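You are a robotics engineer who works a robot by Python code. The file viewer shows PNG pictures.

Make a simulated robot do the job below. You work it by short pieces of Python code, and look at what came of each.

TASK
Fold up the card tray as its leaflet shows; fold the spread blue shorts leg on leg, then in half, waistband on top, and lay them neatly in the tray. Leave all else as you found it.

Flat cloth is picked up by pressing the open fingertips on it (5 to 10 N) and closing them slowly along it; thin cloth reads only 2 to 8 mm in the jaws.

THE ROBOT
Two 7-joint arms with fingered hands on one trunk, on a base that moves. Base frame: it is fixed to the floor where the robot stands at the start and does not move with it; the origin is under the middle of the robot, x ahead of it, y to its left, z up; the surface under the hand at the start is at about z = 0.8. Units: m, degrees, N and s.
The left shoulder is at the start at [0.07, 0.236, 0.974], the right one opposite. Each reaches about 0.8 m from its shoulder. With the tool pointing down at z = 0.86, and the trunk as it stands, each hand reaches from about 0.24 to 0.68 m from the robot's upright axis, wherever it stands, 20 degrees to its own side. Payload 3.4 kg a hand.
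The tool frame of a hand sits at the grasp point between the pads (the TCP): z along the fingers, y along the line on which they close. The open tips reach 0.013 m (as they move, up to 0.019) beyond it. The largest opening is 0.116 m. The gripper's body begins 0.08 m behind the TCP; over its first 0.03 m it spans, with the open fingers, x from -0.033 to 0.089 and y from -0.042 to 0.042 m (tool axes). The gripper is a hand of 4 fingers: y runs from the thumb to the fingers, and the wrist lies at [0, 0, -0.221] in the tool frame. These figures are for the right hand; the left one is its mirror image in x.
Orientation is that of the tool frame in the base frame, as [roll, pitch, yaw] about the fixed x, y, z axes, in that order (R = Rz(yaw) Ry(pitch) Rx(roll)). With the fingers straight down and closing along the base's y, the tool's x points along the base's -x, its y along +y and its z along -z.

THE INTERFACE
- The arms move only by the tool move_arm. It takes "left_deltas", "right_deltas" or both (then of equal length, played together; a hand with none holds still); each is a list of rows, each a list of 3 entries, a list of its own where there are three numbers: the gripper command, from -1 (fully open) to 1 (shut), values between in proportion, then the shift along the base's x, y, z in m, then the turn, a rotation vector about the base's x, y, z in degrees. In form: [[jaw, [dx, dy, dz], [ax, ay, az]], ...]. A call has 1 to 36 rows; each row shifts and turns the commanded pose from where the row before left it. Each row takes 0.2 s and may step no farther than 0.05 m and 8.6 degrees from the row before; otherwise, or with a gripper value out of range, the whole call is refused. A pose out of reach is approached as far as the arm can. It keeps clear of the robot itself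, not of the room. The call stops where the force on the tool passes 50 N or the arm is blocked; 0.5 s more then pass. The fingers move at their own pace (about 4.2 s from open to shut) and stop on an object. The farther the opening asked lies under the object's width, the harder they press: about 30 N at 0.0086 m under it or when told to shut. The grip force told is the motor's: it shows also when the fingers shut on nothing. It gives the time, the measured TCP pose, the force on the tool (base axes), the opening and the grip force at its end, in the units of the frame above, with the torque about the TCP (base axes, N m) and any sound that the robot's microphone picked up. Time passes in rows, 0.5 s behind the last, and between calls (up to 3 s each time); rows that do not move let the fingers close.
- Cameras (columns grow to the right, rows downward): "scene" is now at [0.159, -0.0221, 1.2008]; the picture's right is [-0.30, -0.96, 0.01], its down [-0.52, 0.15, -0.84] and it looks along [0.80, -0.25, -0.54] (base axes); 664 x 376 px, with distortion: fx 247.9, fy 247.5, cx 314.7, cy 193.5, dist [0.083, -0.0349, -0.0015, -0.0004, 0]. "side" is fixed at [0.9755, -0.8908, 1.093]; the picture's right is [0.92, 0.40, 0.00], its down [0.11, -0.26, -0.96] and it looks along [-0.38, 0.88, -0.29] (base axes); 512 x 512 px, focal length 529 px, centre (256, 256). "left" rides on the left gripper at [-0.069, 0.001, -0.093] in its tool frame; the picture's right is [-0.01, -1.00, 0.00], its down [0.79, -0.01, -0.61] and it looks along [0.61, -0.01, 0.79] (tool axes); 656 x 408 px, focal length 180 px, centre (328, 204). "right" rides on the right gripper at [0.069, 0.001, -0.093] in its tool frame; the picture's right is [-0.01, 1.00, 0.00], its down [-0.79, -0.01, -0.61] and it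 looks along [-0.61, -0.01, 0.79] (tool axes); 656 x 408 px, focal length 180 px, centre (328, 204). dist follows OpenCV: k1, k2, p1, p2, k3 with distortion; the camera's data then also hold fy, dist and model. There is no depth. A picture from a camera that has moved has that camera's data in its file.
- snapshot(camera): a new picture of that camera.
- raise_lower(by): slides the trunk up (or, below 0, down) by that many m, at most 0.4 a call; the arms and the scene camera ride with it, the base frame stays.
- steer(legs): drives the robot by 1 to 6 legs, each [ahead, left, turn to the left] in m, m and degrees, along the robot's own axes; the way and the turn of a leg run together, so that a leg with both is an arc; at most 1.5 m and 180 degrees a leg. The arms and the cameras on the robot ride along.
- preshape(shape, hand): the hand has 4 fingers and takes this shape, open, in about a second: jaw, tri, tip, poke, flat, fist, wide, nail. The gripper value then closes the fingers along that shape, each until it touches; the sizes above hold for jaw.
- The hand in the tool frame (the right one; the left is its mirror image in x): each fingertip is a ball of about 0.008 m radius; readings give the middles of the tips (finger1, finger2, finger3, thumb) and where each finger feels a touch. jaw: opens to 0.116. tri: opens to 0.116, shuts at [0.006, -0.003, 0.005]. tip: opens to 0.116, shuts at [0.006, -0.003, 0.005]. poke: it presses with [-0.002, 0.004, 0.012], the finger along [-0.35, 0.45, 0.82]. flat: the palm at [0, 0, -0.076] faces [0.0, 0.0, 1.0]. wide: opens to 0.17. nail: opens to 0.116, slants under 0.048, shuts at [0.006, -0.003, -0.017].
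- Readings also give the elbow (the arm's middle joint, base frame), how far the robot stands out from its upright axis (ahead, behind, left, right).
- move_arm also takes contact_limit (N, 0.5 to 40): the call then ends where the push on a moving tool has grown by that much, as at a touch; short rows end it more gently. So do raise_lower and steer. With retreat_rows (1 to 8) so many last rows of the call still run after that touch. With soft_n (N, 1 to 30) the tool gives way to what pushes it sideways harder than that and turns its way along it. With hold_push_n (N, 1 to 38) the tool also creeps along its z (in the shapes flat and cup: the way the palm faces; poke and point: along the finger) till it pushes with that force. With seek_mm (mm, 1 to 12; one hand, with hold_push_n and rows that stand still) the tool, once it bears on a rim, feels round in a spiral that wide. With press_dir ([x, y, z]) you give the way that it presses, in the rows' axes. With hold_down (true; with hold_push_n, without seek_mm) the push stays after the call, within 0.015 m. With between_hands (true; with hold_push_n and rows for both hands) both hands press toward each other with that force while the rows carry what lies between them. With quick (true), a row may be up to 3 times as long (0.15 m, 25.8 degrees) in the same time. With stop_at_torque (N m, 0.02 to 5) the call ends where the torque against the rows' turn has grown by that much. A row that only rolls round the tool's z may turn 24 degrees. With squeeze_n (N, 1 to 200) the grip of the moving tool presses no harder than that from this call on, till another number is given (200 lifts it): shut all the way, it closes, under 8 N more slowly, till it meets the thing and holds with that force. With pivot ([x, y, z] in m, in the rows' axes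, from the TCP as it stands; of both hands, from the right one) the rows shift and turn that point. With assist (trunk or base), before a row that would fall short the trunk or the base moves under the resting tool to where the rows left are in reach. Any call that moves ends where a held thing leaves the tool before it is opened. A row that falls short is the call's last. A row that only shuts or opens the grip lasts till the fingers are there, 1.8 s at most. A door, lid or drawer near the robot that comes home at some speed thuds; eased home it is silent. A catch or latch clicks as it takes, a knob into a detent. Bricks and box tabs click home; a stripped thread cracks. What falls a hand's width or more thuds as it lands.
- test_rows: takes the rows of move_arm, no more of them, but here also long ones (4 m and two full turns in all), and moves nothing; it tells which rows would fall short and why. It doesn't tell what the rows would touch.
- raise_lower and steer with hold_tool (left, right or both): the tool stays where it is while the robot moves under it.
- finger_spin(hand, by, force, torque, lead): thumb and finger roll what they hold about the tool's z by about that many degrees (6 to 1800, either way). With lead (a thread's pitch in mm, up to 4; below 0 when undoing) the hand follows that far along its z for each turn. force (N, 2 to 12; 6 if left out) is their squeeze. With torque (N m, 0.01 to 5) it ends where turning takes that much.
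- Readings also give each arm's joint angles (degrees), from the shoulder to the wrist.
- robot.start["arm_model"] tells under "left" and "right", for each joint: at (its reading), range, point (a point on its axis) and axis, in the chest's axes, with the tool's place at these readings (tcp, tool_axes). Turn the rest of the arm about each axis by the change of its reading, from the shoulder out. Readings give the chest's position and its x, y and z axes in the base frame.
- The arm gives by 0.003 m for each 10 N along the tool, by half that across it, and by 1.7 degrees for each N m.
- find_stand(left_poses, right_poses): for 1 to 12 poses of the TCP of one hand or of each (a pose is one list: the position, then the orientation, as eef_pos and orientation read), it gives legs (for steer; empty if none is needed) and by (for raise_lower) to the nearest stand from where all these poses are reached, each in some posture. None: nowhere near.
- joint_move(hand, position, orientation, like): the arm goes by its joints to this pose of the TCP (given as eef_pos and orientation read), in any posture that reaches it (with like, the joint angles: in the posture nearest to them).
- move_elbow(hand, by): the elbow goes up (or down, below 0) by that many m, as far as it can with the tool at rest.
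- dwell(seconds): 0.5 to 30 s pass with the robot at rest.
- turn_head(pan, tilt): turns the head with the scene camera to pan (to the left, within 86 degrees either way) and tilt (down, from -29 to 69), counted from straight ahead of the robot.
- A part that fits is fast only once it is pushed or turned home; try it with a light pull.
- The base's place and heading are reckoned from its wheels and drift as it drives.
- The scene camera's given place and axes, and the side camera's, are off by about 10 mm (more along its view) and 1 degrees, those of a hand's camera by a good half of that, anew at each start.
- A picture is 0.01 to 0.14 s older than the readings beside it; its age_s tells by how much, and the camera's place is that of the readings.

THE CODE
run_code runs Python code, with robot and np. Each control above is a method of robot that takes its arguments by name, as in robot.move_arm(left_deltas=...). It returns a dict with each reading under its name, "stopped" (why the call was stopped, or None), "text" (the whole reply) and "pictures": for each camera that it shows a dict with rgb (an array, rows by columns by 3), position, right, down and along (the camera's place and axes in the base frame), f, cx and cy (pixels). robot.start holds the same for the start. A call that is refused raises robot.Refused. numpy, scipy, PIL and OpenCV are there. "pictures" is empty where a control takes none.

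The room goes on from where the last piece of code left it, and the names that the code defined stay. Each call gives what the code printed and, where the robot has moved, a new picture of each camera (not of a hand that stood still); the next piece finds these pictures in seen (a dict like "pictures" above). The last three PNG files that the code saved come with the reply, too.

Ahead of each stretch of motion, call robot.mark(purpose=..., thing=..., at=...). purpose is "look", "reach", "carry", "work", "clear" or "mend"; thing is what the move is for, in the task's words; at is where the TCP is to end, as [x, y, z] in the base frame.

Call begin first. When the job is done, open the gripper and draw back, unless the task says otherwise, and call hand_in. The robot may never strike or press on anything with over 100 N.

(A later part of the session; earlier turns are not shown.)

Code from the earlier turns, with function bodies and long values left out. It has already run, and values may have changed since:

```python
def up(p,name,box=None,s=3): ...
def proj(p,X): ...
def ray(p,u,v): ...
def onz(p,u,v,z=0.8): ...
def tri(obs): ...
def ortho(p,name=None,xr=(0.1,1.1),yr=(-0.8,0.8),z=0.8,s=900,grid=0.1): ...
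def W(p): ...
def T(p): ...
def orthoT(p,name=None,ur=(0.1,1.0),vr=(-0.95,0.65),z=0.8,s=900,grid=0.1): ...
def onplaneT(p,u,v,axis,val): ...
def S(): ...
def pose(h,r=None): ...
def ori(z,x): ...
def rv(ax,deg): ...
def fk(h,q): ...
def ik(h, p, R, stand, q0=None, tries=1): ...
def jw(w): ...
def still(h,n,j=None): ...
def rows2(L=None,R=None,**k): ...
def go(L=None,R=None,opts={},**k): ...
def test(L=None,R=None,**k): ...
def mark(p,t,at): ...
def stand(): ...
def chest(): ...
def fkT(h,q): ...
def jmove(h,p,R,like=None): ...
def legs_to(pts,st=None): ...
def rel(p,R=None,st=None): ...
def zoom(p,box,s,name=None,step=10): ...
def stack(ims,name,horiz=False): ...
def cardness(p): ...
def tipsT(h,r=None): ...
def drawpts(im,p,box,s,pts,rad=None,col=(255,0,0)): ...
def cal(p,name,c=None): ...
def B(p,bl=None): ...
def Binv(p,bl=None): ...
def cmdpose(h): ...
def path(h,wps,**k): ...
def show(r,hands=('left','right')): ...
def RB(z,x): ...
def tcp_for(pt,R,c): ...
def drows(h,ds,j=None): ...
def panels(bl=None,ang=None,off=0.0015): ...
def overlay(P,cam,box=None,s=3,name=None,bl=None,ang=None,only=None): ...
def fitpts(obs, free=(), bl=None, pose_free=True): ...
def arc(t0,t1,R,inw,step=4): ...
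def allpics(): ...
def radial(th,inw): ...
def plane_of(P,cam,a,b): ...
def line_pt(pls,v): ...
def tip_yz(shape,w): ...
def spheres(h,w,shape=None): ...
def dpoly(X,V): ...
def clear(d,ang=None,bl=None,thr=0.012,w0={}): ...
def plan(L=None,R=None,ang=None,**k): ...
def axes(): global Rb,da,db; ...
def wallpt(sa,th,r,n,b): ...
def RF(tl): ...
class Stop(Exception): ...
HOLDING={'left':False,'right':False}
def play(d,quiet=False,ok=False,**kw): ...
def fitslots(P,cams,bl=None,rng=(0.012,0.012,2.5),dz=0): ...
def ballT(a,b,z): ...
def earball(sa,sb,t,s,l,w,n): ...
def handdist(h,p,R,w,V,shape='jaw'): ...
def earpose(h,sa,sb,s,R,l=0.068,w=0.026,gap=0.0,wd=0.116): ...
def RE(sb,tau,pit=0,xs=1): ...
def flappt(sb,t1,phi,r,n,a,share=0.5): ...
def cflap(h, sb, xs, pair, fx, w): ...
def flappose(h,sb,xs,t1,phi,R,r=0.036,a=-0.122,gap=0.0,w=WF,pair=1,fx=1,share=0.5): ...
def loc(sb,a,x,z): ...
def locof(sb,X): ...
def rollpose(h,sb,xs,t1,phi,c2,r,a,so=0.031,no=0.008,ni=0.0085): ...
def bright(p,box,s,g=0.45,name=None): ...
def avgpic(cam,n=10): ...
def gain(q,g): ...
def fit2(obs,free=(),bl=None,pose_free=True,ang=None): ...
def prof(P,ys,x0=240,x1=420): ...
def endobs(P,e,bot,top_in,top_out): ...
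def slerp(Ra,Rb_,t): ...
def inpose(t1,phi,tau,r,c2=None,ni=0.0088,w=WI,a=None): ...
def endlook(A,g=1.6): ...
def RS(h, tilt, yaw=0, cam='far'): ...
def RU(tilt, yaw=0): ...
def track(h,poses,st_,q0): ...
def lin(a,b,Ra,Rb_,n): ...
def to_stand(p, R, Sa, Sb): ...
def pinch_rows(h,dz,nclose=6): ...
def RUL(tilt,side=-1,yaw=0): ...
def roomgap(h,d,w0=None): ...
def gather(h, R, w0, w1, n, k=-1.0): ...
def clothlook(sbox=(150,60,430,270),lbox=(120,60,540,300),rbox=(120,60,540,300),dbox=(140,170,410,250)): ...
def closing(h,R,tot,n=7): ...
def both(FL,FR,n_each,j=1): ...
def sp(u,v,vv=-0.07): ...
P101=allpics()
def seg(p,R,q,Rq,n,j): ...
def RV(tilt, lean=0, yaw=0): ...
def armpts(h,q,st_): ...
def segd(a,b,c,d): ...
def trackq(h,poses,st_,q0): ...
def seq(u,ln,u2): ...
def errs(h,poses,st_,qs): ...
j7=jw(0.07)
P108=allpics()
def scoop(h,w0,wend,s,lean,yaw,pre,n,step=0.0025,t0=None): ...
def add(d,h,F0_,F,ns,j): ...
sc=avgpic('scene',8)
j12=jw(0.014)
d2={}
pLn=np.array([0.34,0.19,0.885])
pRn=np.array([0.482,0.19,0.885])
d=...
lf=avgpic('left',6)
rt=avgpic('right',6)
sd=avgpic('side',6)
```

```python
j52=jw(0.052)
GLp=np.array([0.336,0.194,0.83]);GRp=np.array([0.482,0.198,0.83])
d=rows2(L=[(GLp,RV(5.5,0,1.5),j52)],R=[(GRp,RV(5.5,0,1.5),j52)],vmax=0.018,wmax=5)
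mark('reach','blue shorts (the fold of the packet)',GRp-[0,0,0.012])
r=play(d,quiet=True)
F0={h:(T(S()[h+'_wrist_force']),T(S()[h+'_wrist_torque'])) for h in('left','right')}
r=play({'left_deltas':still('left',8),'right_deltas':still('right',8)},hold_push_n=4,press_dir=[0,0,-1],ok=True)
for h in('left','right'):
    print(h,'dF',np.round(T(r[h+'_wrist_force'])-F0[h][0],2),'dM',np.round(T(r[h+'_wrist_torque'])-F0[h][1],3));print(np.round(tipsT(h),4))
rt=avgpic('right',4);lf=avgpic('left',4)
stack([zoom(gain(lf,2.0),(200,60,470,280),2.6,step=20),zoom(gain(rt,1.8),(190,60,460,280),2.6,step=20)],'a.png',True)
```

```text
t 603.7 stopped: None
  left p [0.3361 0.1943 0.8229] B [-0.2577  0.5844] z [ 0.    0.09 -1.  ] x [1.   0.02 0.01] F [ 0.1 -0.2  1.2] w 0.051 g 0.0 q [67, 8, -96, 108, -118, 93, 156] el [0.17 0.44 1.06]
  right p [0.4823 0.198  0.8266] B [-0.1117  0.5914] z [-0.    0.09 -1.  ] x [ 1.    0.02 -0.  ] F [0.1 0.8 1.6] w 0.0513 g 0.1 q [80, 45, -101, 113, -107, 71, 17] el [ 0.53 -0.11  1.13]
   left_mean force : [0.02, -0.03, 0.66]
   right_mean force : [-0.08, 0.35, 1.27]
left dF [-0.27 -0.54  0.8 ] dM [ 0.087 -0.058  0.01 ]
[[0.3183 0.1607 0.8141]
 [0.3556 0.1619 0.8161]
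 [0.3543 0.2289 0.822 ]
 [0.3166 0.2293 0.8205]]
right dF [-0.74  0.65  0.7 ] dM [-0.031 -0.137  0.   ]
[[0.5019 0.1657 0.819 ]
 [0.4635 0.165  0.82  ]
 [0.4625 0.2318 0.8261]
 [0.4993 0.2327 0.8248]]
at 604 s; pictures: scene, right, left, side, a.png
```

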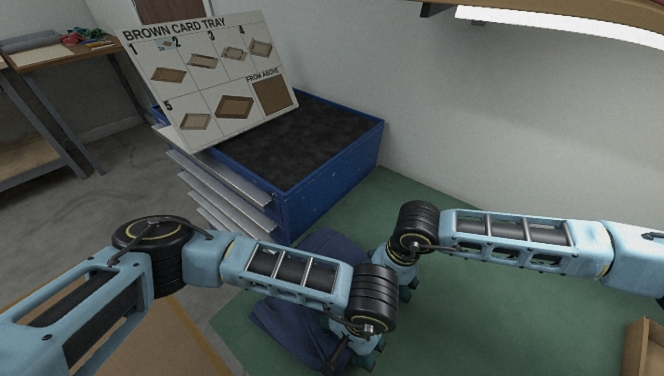

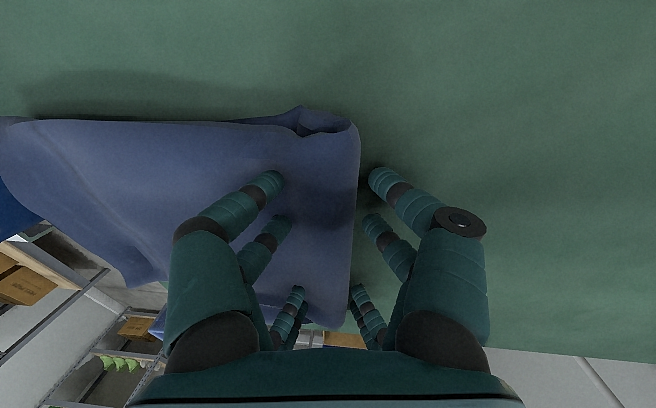

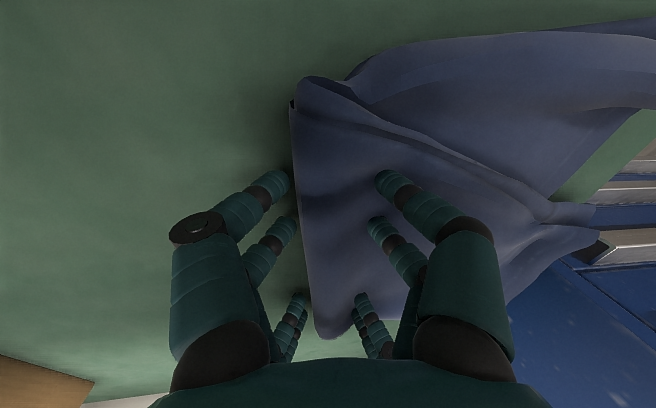

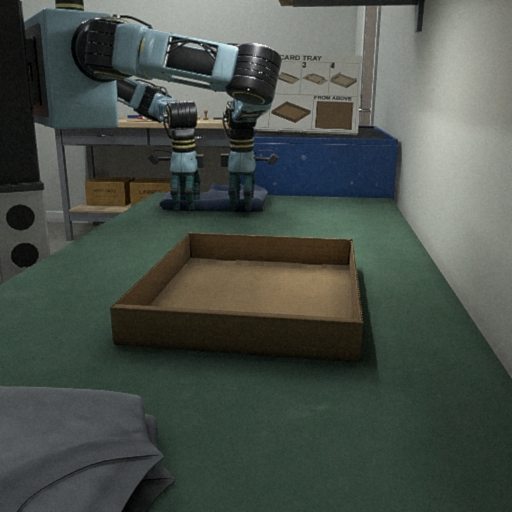

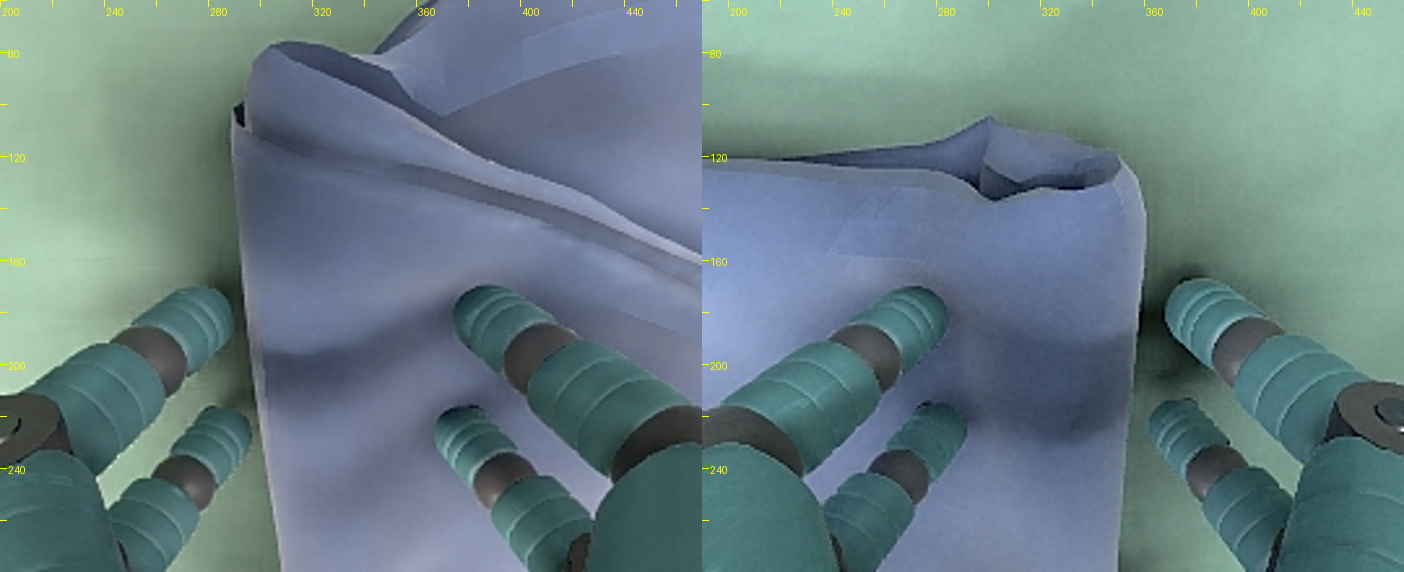

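```python
dl=scoop('left',0.051,0.010,0.0062,0,1.5,6,18);dr_=scoop('right',0.051,0.010,0.0066,0,1.5,6,18)
for i in range(2):
    dl[i][1][2]-=0.0022;dr_[i][1][2]-=0.0036
d={'left_deltas':dl,'right_deltas':dr_}
print(robot.test_rows(**d)['text'].split('\n')[0])
mark('work','blue shorts (pinch the fold)',[0.482,0.218,0.82])
r=play(d,hold_push_n=3.5,press_dir=[0,0,-1],squeeze_n=15,ok=True)
for h in('left','right'): print(np.round(tipsT(h),4))
rt=avgpic('right',4);lf=avgpic('left',4);sd=avgpic('side',8)
stack([zoom(gain(lf,2.1),(200,60,480,340),2.5,step=20),zoom(gain(rt,1.8),(180,60,460,340),2.5,step=20)],'a.png',True)
zoom(gain(sd,1.7),(145,150,285,235),8,'c.png',step=5)
```

```text
every row is in reach
t 608.2 stopped: None
  left p [0.3356 0.2126 0.8219] B [-0.2586  0.6026] z [-0.    0.24 -0.97] x [1.   0.03 0.  ] F [ 1.6 -3.4  4.2] w 0.0088 g 14.9 q [69, 5, -99, 106, -119, 98, 158] el [0.18 0.43 1.07]
  right p [0.4813 0.216  0.8234] B [-0.113   0.6093] z [-0.    0.25 -0.97] x [1.   0.03 0.  ] F [-0.4 -3.   5.5] w 0.0163 g 14.9 q [77, 48, -100, 115, -112, 62, 17] el [ 0.53 -0.12  1.12]
   left_mean force : [1.83, -2.46, 5.66]
   right_mean force : [0.65, -3.8, 4.49]
[[0.3175 0.1933 0.8125]
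 [0.3558 0.1887 0.8111]
 [0.354  0.2178 0.8195]
 [0.3177 0.2185 0.8191]]
[[0.5005 0.2037 0.8182]
 [0.4632 0.1978 0.8148]
 [0.4613 0.2179 0.8216]
 [0.4985 0.2266 0.8244]]
at 615 s; pictures: scene, right, left, side, a.png, c.png
```

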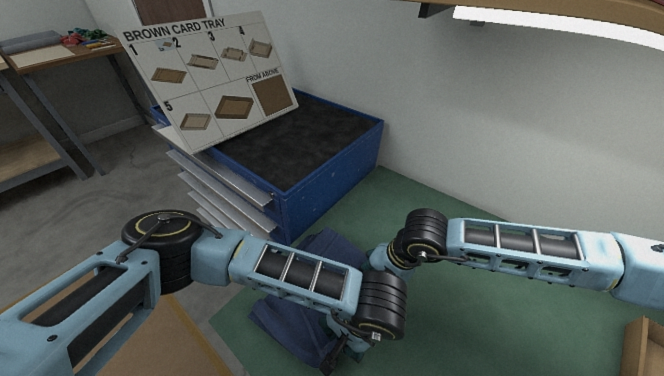

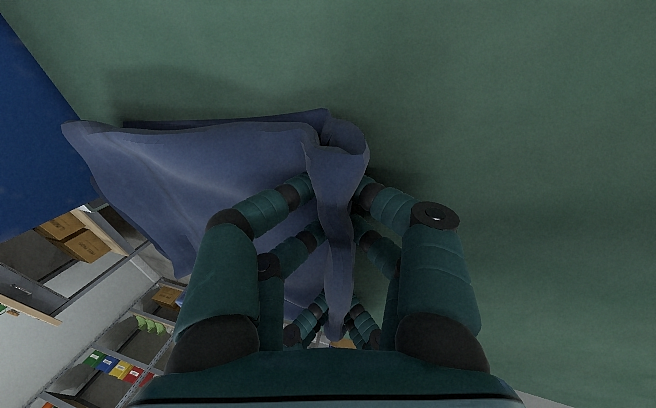

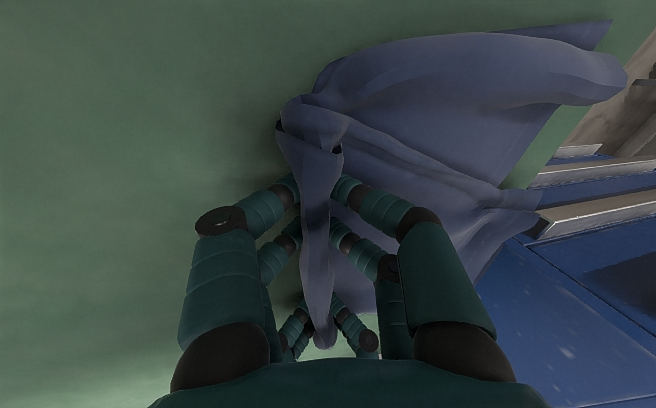

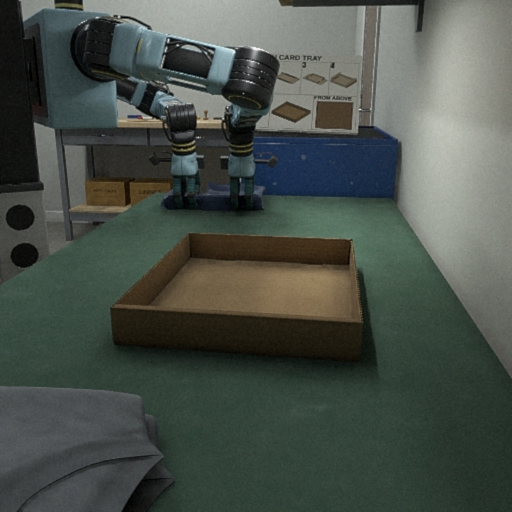

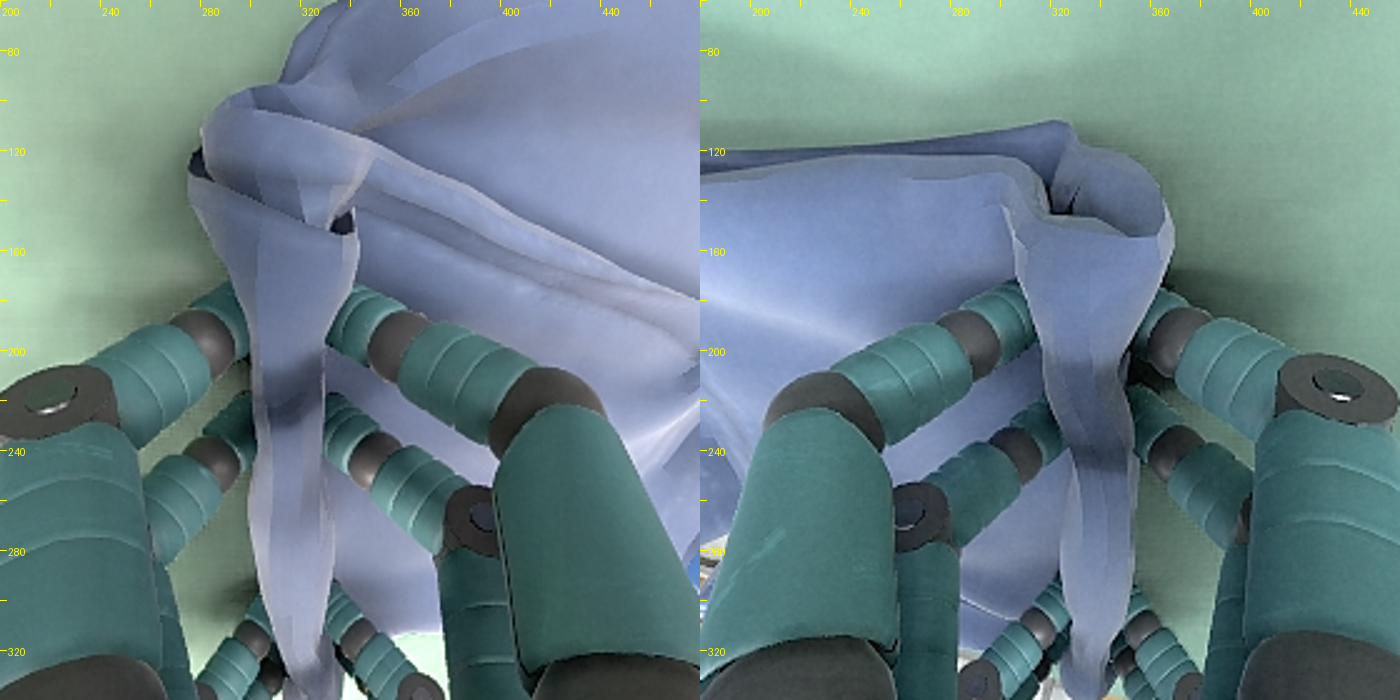

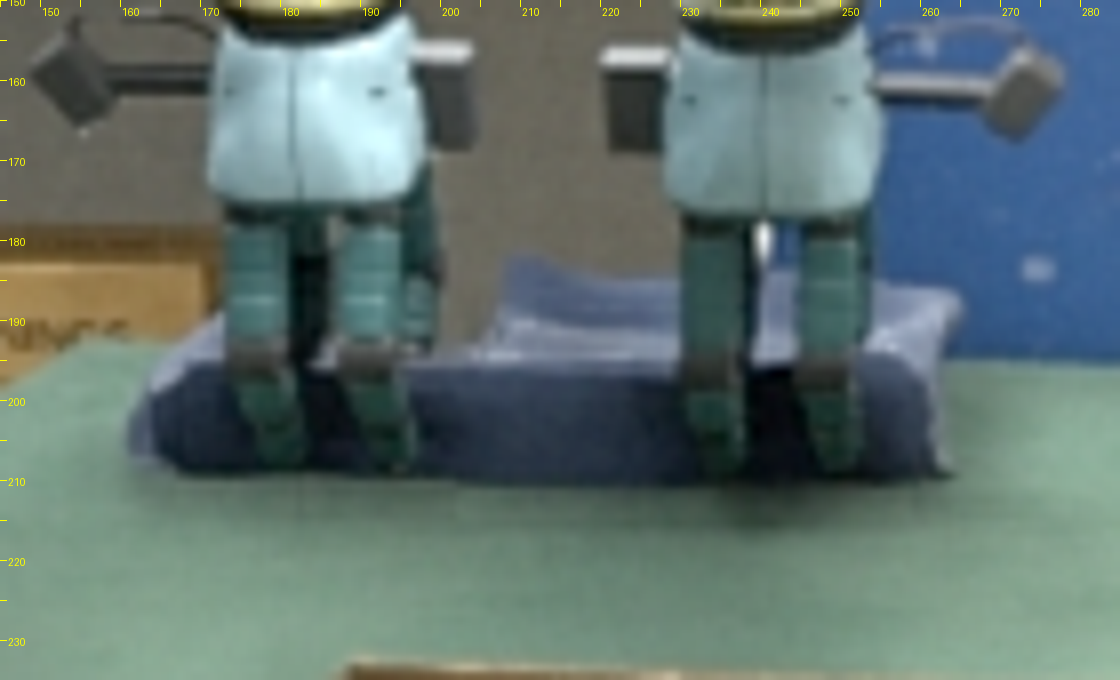

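```python
HOLDING['left']=HOLDING['right']=True
pL,RL_=cmdpose('left');pR,RR_=cmdpose('right')
HL=[(pL+[0,0.001,0.014],RL_),([0.3356,0.228,0.895],RV(14,0,1.5))];HR=[(pR+[0,0.001,0.012],RR_),([0.4813,0.2315,0.895],RV(14,0,1.5))]
d=both(HL,HR,[3,5])
print(robot.test_rows(**d)['text'].split('\n')[0])
mark('carry','blue shorts (folded, to the tray)',[0.4813,0.27,1.10])
r=play(d,ok=True)
rt=avgpic('right',4);lf=avgpic('left',4);sd=avgpic('side',8)
stack([zoom(gain(lf,2.1),(200,20,600,340),1.8,step=20),zoom(gain(rt,1.8),(60,20,460,340),1.8,step=20)],'a.png',True)
zoom(gain(sd,1.9),(145,140,285,235),8,'c.png',step=5)
```

```text
every row is in reach
t 621.7 stopped: None
  left p [0.3361 0.2291 0.8953] B [-0.2585  0.6191] z [-0.01  0.24 -0.97] x [1.   0.03 0.  ] F [ 2.4  0.8 -1.1] w 0.0075 g 15.4 q [76, 8, -92, 112, -110, 104, 158] el [0.18 0.45 1.11]
  right p [0.4813 0.2321 0.8943] B [-0.1134  0.6254] z [-0.01  0.24 -0.97] x [ 1.    0.02 -0.01] F [-2.8  0.1 -1. ] w 0.0122 g 15.0 q [83, 47, -95, 117, -103, 70, 17] el [ 0.53 -0.12  1.15]
at 622 s; pictures: scene, right, left, side, a.png, c.png
```

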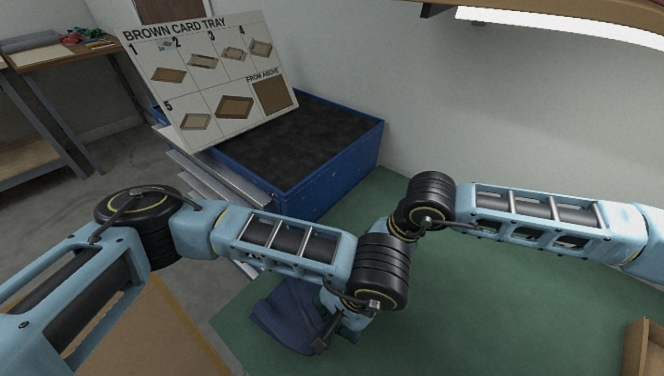

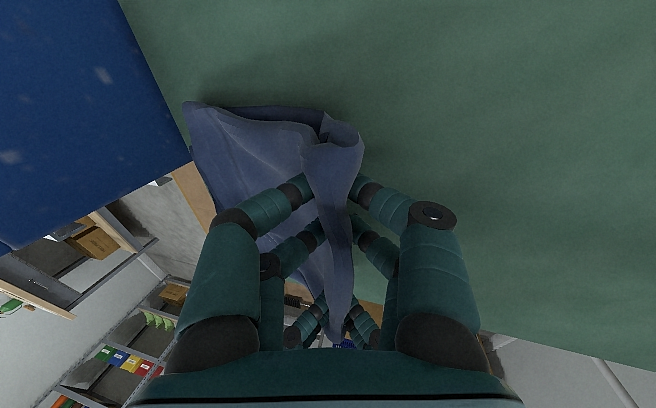

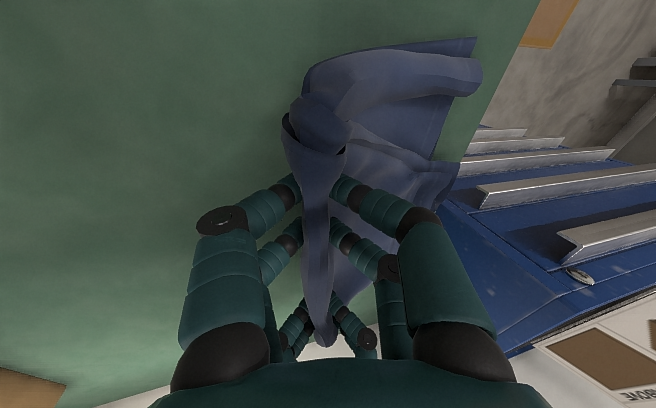

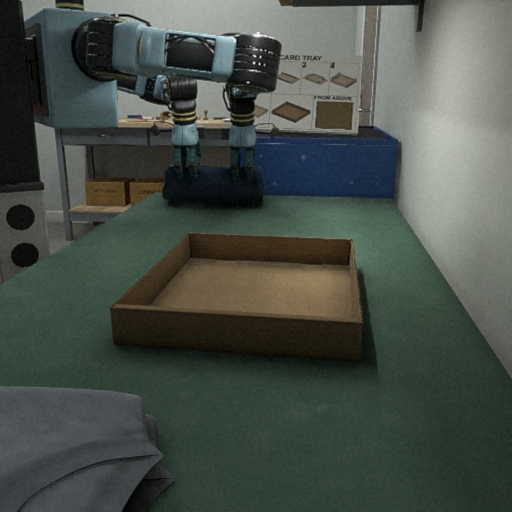

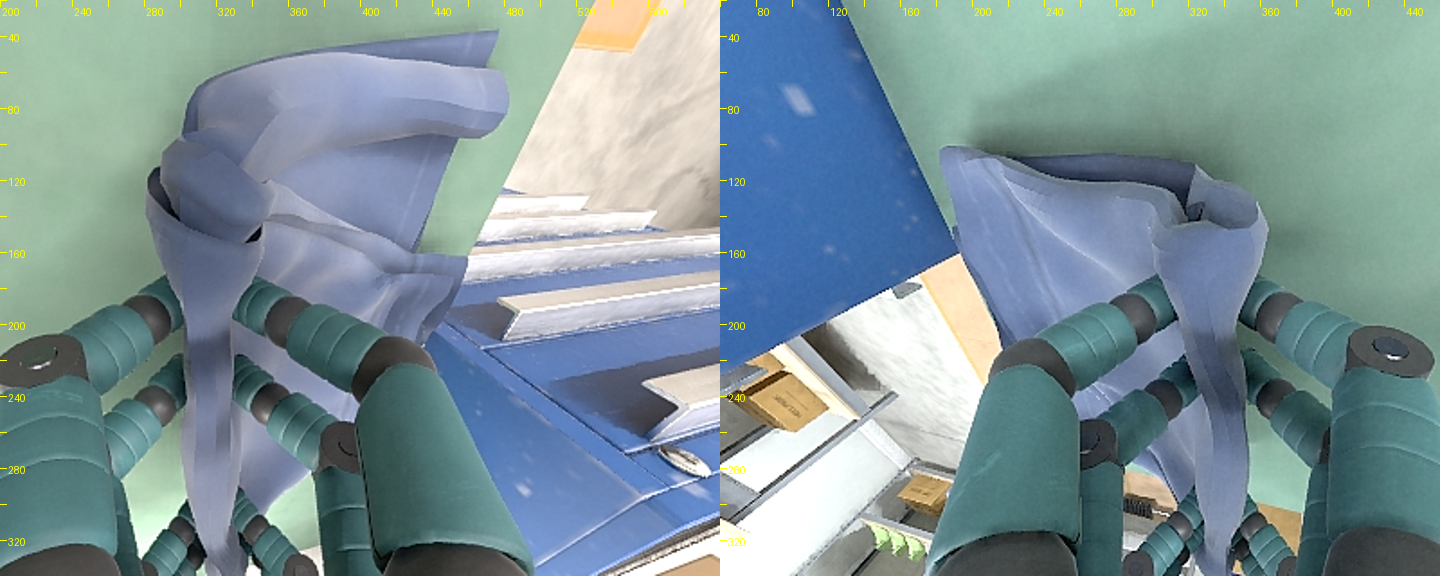

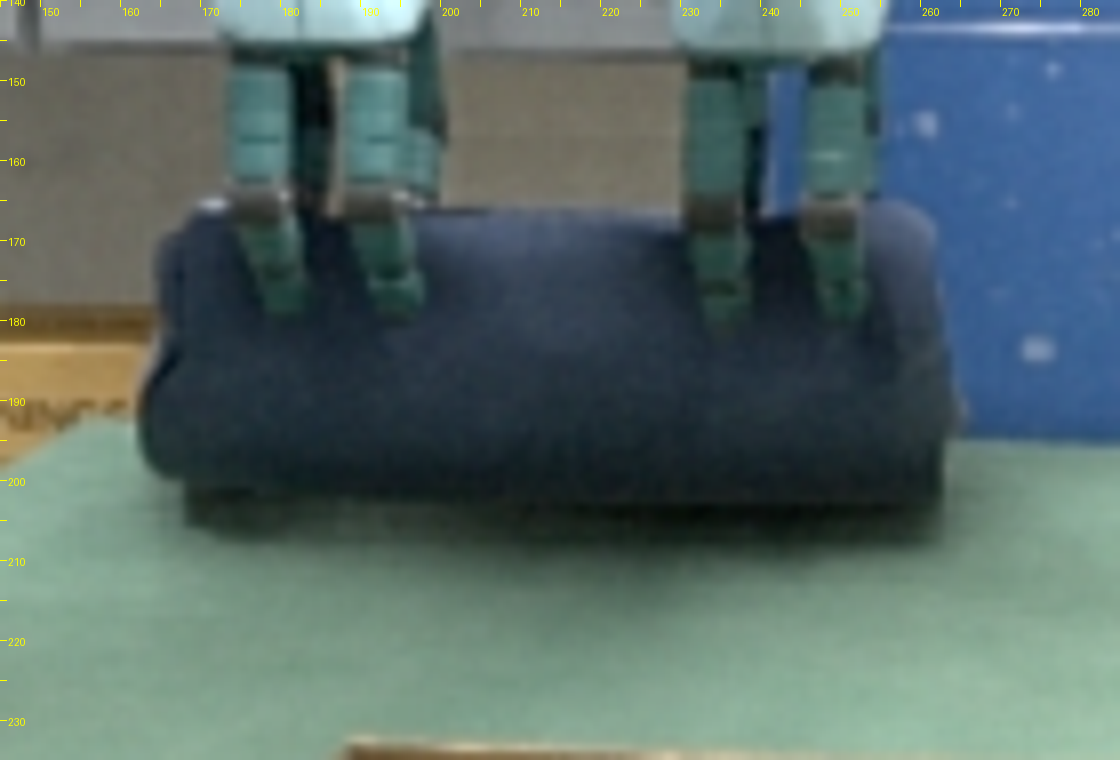

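```python
sc=avgpic('scene',6)
zoom(gain(sc,1.3),(330,0,664,130),4,'a.png',step=10)
zoom(cal(P108['scene'],'scene'),(330,0,664,130),4,'b.png',step=10)
zoom(gain(avgpic('side',6),1.5),(240,0,460,60),6,'c.png',step=10)
SB=stand();SC=(0.10,-0.41,0,SB[3])
def pair(mid,yaw,tilt,half=0.0722):
    # yaw 0: packet faces +u (left hand on +v side); yaw 90: as picked up
    e=rv([0,0,1],yaw)@np.array([0,1.,0]);R=RU(tilt,yaw);return (np.array(mid)+e*half,R),(np.array(mid)-e*half,R)
print(np.round(RU(14,91.5),2),np.round(cmdpose('left')[1],2),pair([0.4087,0.2306,0.895],91.2,14))
def chk(keys,st_,qL,qR,n=4):
    PL=[];PR=[]
    for a,b in zip(keys[:-1],keys[1:]):
        for t in np.linspace(0,1,n+1)[1:]:
            m=np.array(a[0])*(1-t)+np.array(b[0])*t;l,r_=pair(m,a[1]*(1-t)+b[1]*t,a[2]*(1-t)+b[2]*t);PL.append(l);PR.append(r_)
    A=trackq('left',PL,st_,qL);Bq=trackq('right',PR,st_,qR)
    print('L %.1f %.0f R %.1f %.0f'%(A[0],A[1],Bq[0],Bq[1]))
    for i in range(n-1,len(PL),n):
        a=armpts('left',A[2][i],st_);b=armpts('right',Bq[2][i],st_)
        print('  L el',np.round(a[3],2),'wr',np.round(a[5],2),np.round(A[2][i]).astype(int),'| R el',np.round(b[3],2),'wr',np.round(b[5],2),np.round(Bq[2][i]).astype(int))
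    return A[2][-1],Bq[2][-1]
hd=SB[2];ah=0.41
cm=[SB[0]+ah*np.cos(np.radians(hd)),SB[1]+ah*np.sin(np.radians(hd)),1.10]
keys=[([0.4087,0.2306,0.895],91.2,14),([0.40,0.27,0.98],88,16),([0.39,0.29,1.05],72,20),(cm,hd,24)]
qa,qb=chk(keys,SB,S()['left_joint angles'],S()['right_joint angles'])
keys2=[([0.51,-0.41,1.10],0,24),([0.60,-0.41,1.06],0,32),([0.69,-0.41,1.03],0,35),([0.60,-0.41,0.93],0,32),([0.51,-0.41,0.84],0,28)]
chk(keys2,SC,qa,qb)
```

```text
[[ 1.    0.03 -0.01]
 [ 0.03 -0.97  0.24]
 [ 0.   -0.24 -0.97]] [[ 1.    0.03 -0.01]
 [ 0.03 -0.97  0.24]
 [ 0.   -0.24 -0.97]] ((array([0.3365, 0.2291, 0.895 ]), array([[ 0.9998,  0.0203, -0.0051],
       [ 0.0209, -0.9701,  0.2419],
       [ 0.    , -0.2419, -0.9703]])), (array([0.4809, 0.2321, 0.895 ]), array([[ 0.9998,  0.0203, -0.0051],
       [ 0.0209, -0.9701,  0.2419],
       [ 0.    , -0.2419, -0.9703]])))
L 0.0 12 R 0.0 18
  L el [0.17 0.47 1.2 ] wr [0.33 0.21 1.19] [ 95  13 -91 115 -93 102 151] | R el [ 0.54 -0.09  1.18] wr [0.47 0.21 1.19] [ 91  43 -88 113 -94  77  20]
  L el [0.13 0.49 1.26] wr [0.3  0.24 1.26] [108  22 -89 120 -86 101 132] | R el [ 0.53 -0.09  1.21] wr [0.44 0.2  1.26] [ 98  42 -84 118 -92  83  42]
  L el [0.07 0.52 1.26] wr [0.27 0.3  1.3 ] [110  36 -83 124 -90  95  88] | R el [ 0.52 -0.07  1.25] wr [0.36 0.18 1.3 ] [108  36 -82 124 -91  97  88]
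L 0.0 19 R 0.0 18
  L el [ 0.41 -0.04  1.24] wr [ 0.48 -0.34  1.25] [ 104   34  -92  115 -108   86   82] | R el [ 0.41 -0.78  1.23] wr [ 0.48 -0.48  1.25] [ 103   35  -90  116 -108   87   81]
  L el [ 0.42 -0.07  1.22] wr [ 0.56 -0.34  1.21] [  99   29  -96   97 -115   76   73] | R el [ 0.42 -0.75  1.21] wr [ 0.56 -0.48  1.21] [  98   29  -94   98 -115   77   72]
  L el [ 0.42 -0.05  1.18] wr [ 0.48 -0.34  1.12] [  92   33 -103  116 -126   76   90] | R el [ 0.42 -0.77  1.17] wr [ 0.48 -0.48  1.12] [  91   34 -102  116 -127   78   89]
  L el [ 0.42 -0.05  1.13] wr [ 0.41 -0.34  1.04] [  82   32 -112  125 -139   78  104] | R el [ 0.41 -0.77  1.13] wr [ 0.41 -0.48  1.04] [  81   34 -110  126 -140   79  103]
at 622 s; pictures: a.png, b.png, c.png
```

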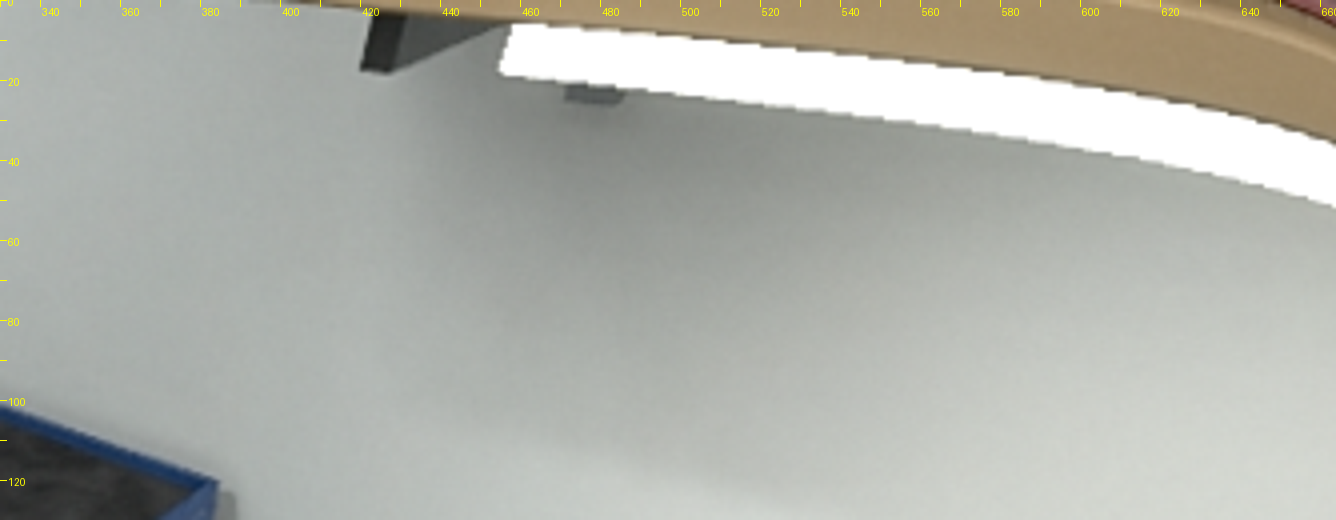

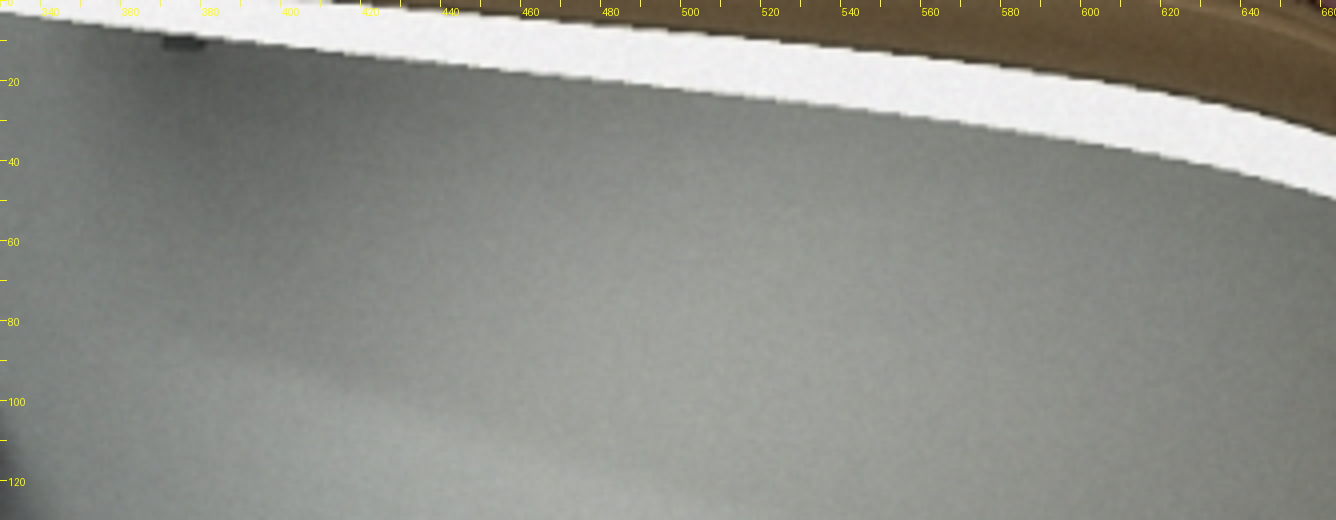

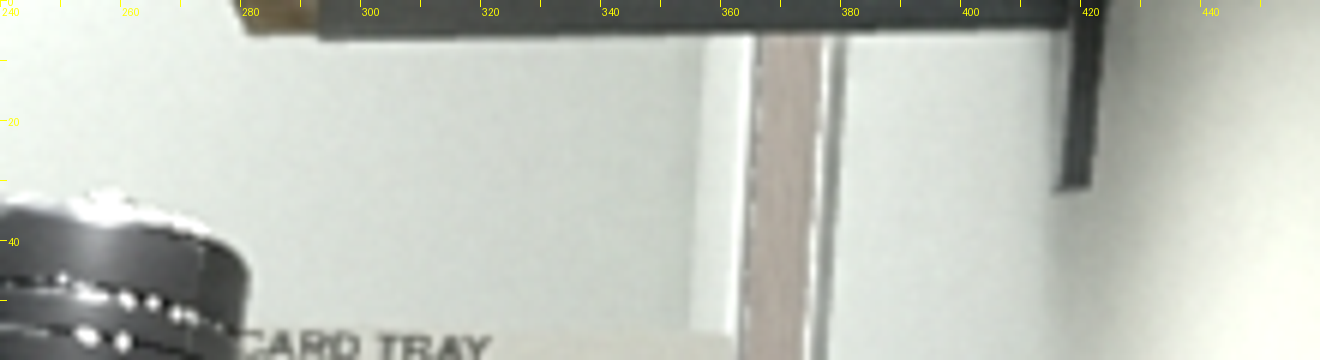

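```python
s1=cal(P101['scene'],'scene')
zoom(s1,(520,0,664,50),9,'b.png',step=10)
def uz(p,x,y):
    o=T(p['position']);d=T(ray(p,x,y));return o[[0,2]],d[[0,2]]/d[0]
for nm,p,pts in[('lamp low B',sc,[(500,23.5),(600,37),(660,51)]),('lamp top B',sc,[(500,8.5),(600,21),(660,35.5)]),('wood edge B',sc,[(620,1),(660,15)]),('wood top B',sc,[(645,0),(663,7)]),('lamp low S2',s1,[(600,2),(635,8)])]:
    print(nm,[(np.round(uz(p,*q)[0],3).tolist(),round(uz(p,*q)[1][1],4)) for q in pts])
print('bracket',onplaneT(sc,424,17,0,0.88),onplaneT(s1,289,9,0,0.88),onplaneT(s1,555,13,0,0.88),onplaneT(sd,420,31,0,0.88))
for vv in(0.0,0.1,0.2,0.3): print(vv,onplaneT(sd,281,5.5,1,vv),onplaneT(sd,293,6.5,1,vv))
```

```text
lamp low B [([0.184, 1.381], np.float64(-0.1851)), ([0.184, 1.381], np.float64(-0.1848)), ([0.184, 1.381], np.float64(-0.1857))]
lamp top B [([0.184, 1.381], np.float64(-0.1518)), ([0.184, 1.381], np.float64(-0.1528)), ([0.184, 1.381], np.float64(-0.1546))]
wood edge B [([0.184, 1.381], np.float64(-0.1075)), ([0.184, 1.381], np.float64(-0.1132))]
wood top B [([0.184, 1.381], np.float64(-0.0937)), ([0.184, 1.381], np.float64(-0.0934))]
lamp low S2 [([-0.013, 1.382], np.float64(-0.1253)), ([-0.013, 1.382], np.float64(-0.129))]
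bracket [0.88   0.4077 1.2483] [0.88   0.2871 1.241 ] [ 0.88   -0.4166  1.2411] [0.88   0.146  1.2257]
0.0 [0.587  0.     1.2599] [0.6105 0.     1.2577]
0.1 [0.5796 0.1    1.2744] [0.6051 0.1    1.2721]
0.2 [0.5721 0.2    1.2889] [0.5998 0.2    1.2864]
0.3 [0.5646 0.3    1.3034] [0.5944 0.3    1.3007]
at 622 s; pictures: b.png
```

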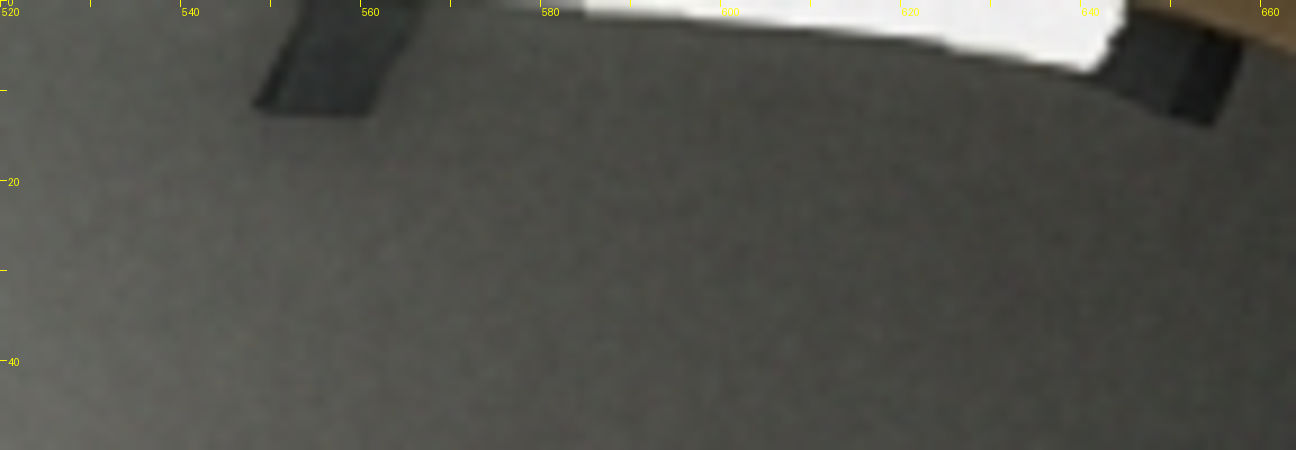

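```python
ah=0.385
cm=[SB[0]+ah*np.cos(np.radians(hd)),SB[1]+ah*np.sin(np.radians(hd)),1.048]
keys=[([0.4087,0.2306,0.895],91.2,14),([0.402,0.272,0.975],89,15),([0.392,0.29,1.025],78,17),(cm,hd,20)]
qa,qb=chk(keys,SB,S()['left_joint angles'],S()['right_joint angles'])
SC=(-0.035,-0.41,0,SB[3])
keys2=[([SC[0]+ah,-0.41,1.048],0,20),([0.39,-0.41,1.095],0,24),([0.52,-0.41,1.09],0,30),([0.69,-0.41,1.03],0,38),([0.60,-0.41,0.93],0,33),([0.51,-0.41,0.84],0,28)]
chk(keys2,SC,qa,qb)
def pairrows(keys,ns,j=1,half=0.0722):
    FLp=[];FRp=[]
    for a,b,n in zip(keys[:-1],keys[1:],ns):
        for t in np.linspace(0,1,n+1)[1:]:
            m=np.array(a[0])*(1-t)+np.array(b[0])*t;l,r_=pair(m,a[1]*(1-t)+b[1]*t,a[2]*(1-t)+b[2]*t,half);FLp.append(l);FRp.append(r_)
    return both(FLp,FRp,[1]*len(FLp),j)
d=pairrows(keys,[5,4,9])
print(robot.test_rows(**d)['text'].split('\n')[0],roomgap('left',d),roomgap('right',d))
```

```text
L 0.0 12 R 0.0 14
  L el [0.17 0.47 1.2 ] wr [0.33 0.22 1.19] [ 93  13 -91 114 -94 102 152] | R el [ 0.54 -0.08  1.18] wr [0.47 0.21 1.19] [ 90  42 -89 111 -93  78  19]
  L el [0.13 0.49 1.24] wr [0.31 0.24 1.24] [103  21 -90 119 -88 101 138] | R el [ 0.53 -0.08  1.2 ] wr [0.45 0.21 1.24] [ 96  40 -85 114 -92  82  34]
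  L el [0.07 0.53 1.24] wr [0.26 0.29 1.26] [103  36 -86 130 -93  93  93] | R el [ 0.53 -0.07  1.23] wr [0.35 0.18 1.26] [103  37 -85 130 -93  95  93]
L 0.0 16 R 0.0 16
  L el [ 0.27 -0.04  1.25] wr [ 0.3  -0.34  1.3 ] [107  35 -83 122 -93  95  86] | R el [ 0.27 -0.78  1.25] wr [ 0.3  -0.48  1.3 ] [107  36 -82 122 -93  96  86]
  L el [ 0.28 -0.06  1.24] wr [ 0.41 -0.34  1.28] [ 104   29  -89   99 -104   86   70] | R el [ 0.28 -0.76  1.24] wr [ 0.41 -0.48  1.28] [ 104   30  -88   99 -105   87   69]
  L el [ 0.31 -0.15  1.2 ] wr [ 0.55 -0.34  1.2 ] [  94   10  -93   53 -112   64   49] | R el [ 0.31 -0.67  1.19] wr [ 0.55 -0.48  1.2 ] [  94   11  -93   54 -113   64   49]
  L el [ 0.3  -0.1   1.17] wr [ 0.48 -0.34  1.12] [  88   22  -99   82 -121   65   69] | R el [ 0.3  -0.73  1.16] wr [ 0.48 -0.48  1.12] [  88   23  -98   82 -121   66   68]
  L el [ 0.29 -0.07  1.13] wr [ 0.41 -0.34  1.04] [  81   27 -105   97 -129   66   83] | R el [ 0.29 -0.75  1.13] wr [ 0.41 -0.48  1.04] [  81   28 -104   97 -130   67   82]
every row is in reach [0.498 0.124 0.097] [0.314 0.134 0.096]
at 622 s; pictures: scene, side
```

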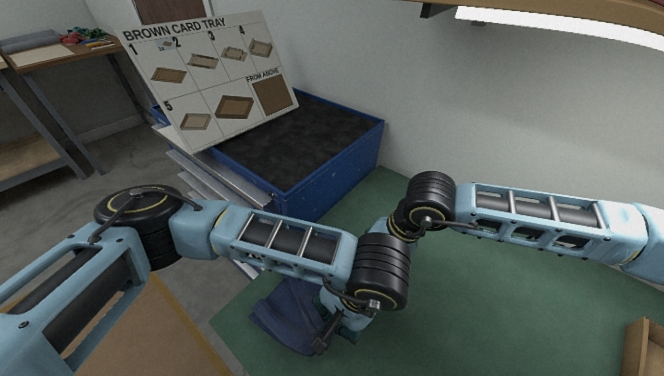

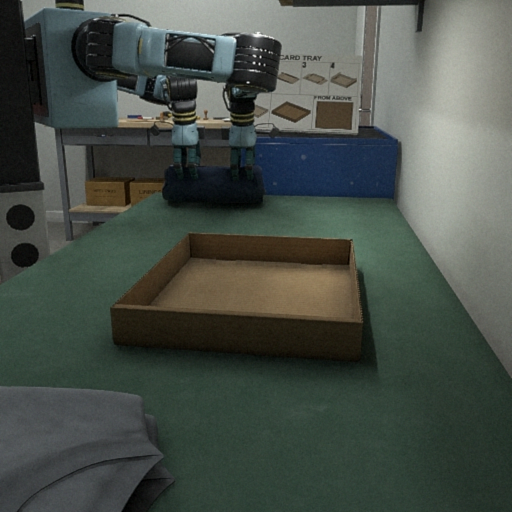

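```python
mark('carry','blue shorts (folded, to the tray)',pair(cm,hd,20)[1][0])
d=pairrows(keys[:3],[5,4])
r=play(d)
rt=avgpic('right',4);lf=avgpic('left',4);sd=avgpic('side',8)
zoom(gain(sd,1.9),(40,0,320,235),4.5,'c.png',step=10)
```

```text
t 624.1 stopped: None
  left p [0.322  0.3052 1.0238] B [-0.2743  0.6949] z [ 0.06  0.29 -0.96] x [ 0.98 -0.21 -0.01] F [ 1.5 -0.7 -1.1] w 0.0075 g 15.2 q [106, 23, -91, 123, -86, 99, 139] el [0.13 0.5  1.25]
  right p [0.4624 0.275  1.0247] B [-0.1332  0.6679] z [ 0.06  0.29 -0.96] x [ 0.98 -0.21 -0.  ] F [-1.9  0.9 -0.8] w 0.0119 g 14.6 q [97, 38, -86, 115, -92, 82, 37] el [ 0.53 -0.07  1.2 ]
at 626 s; pictures: scene, right, left, side, c.png
```

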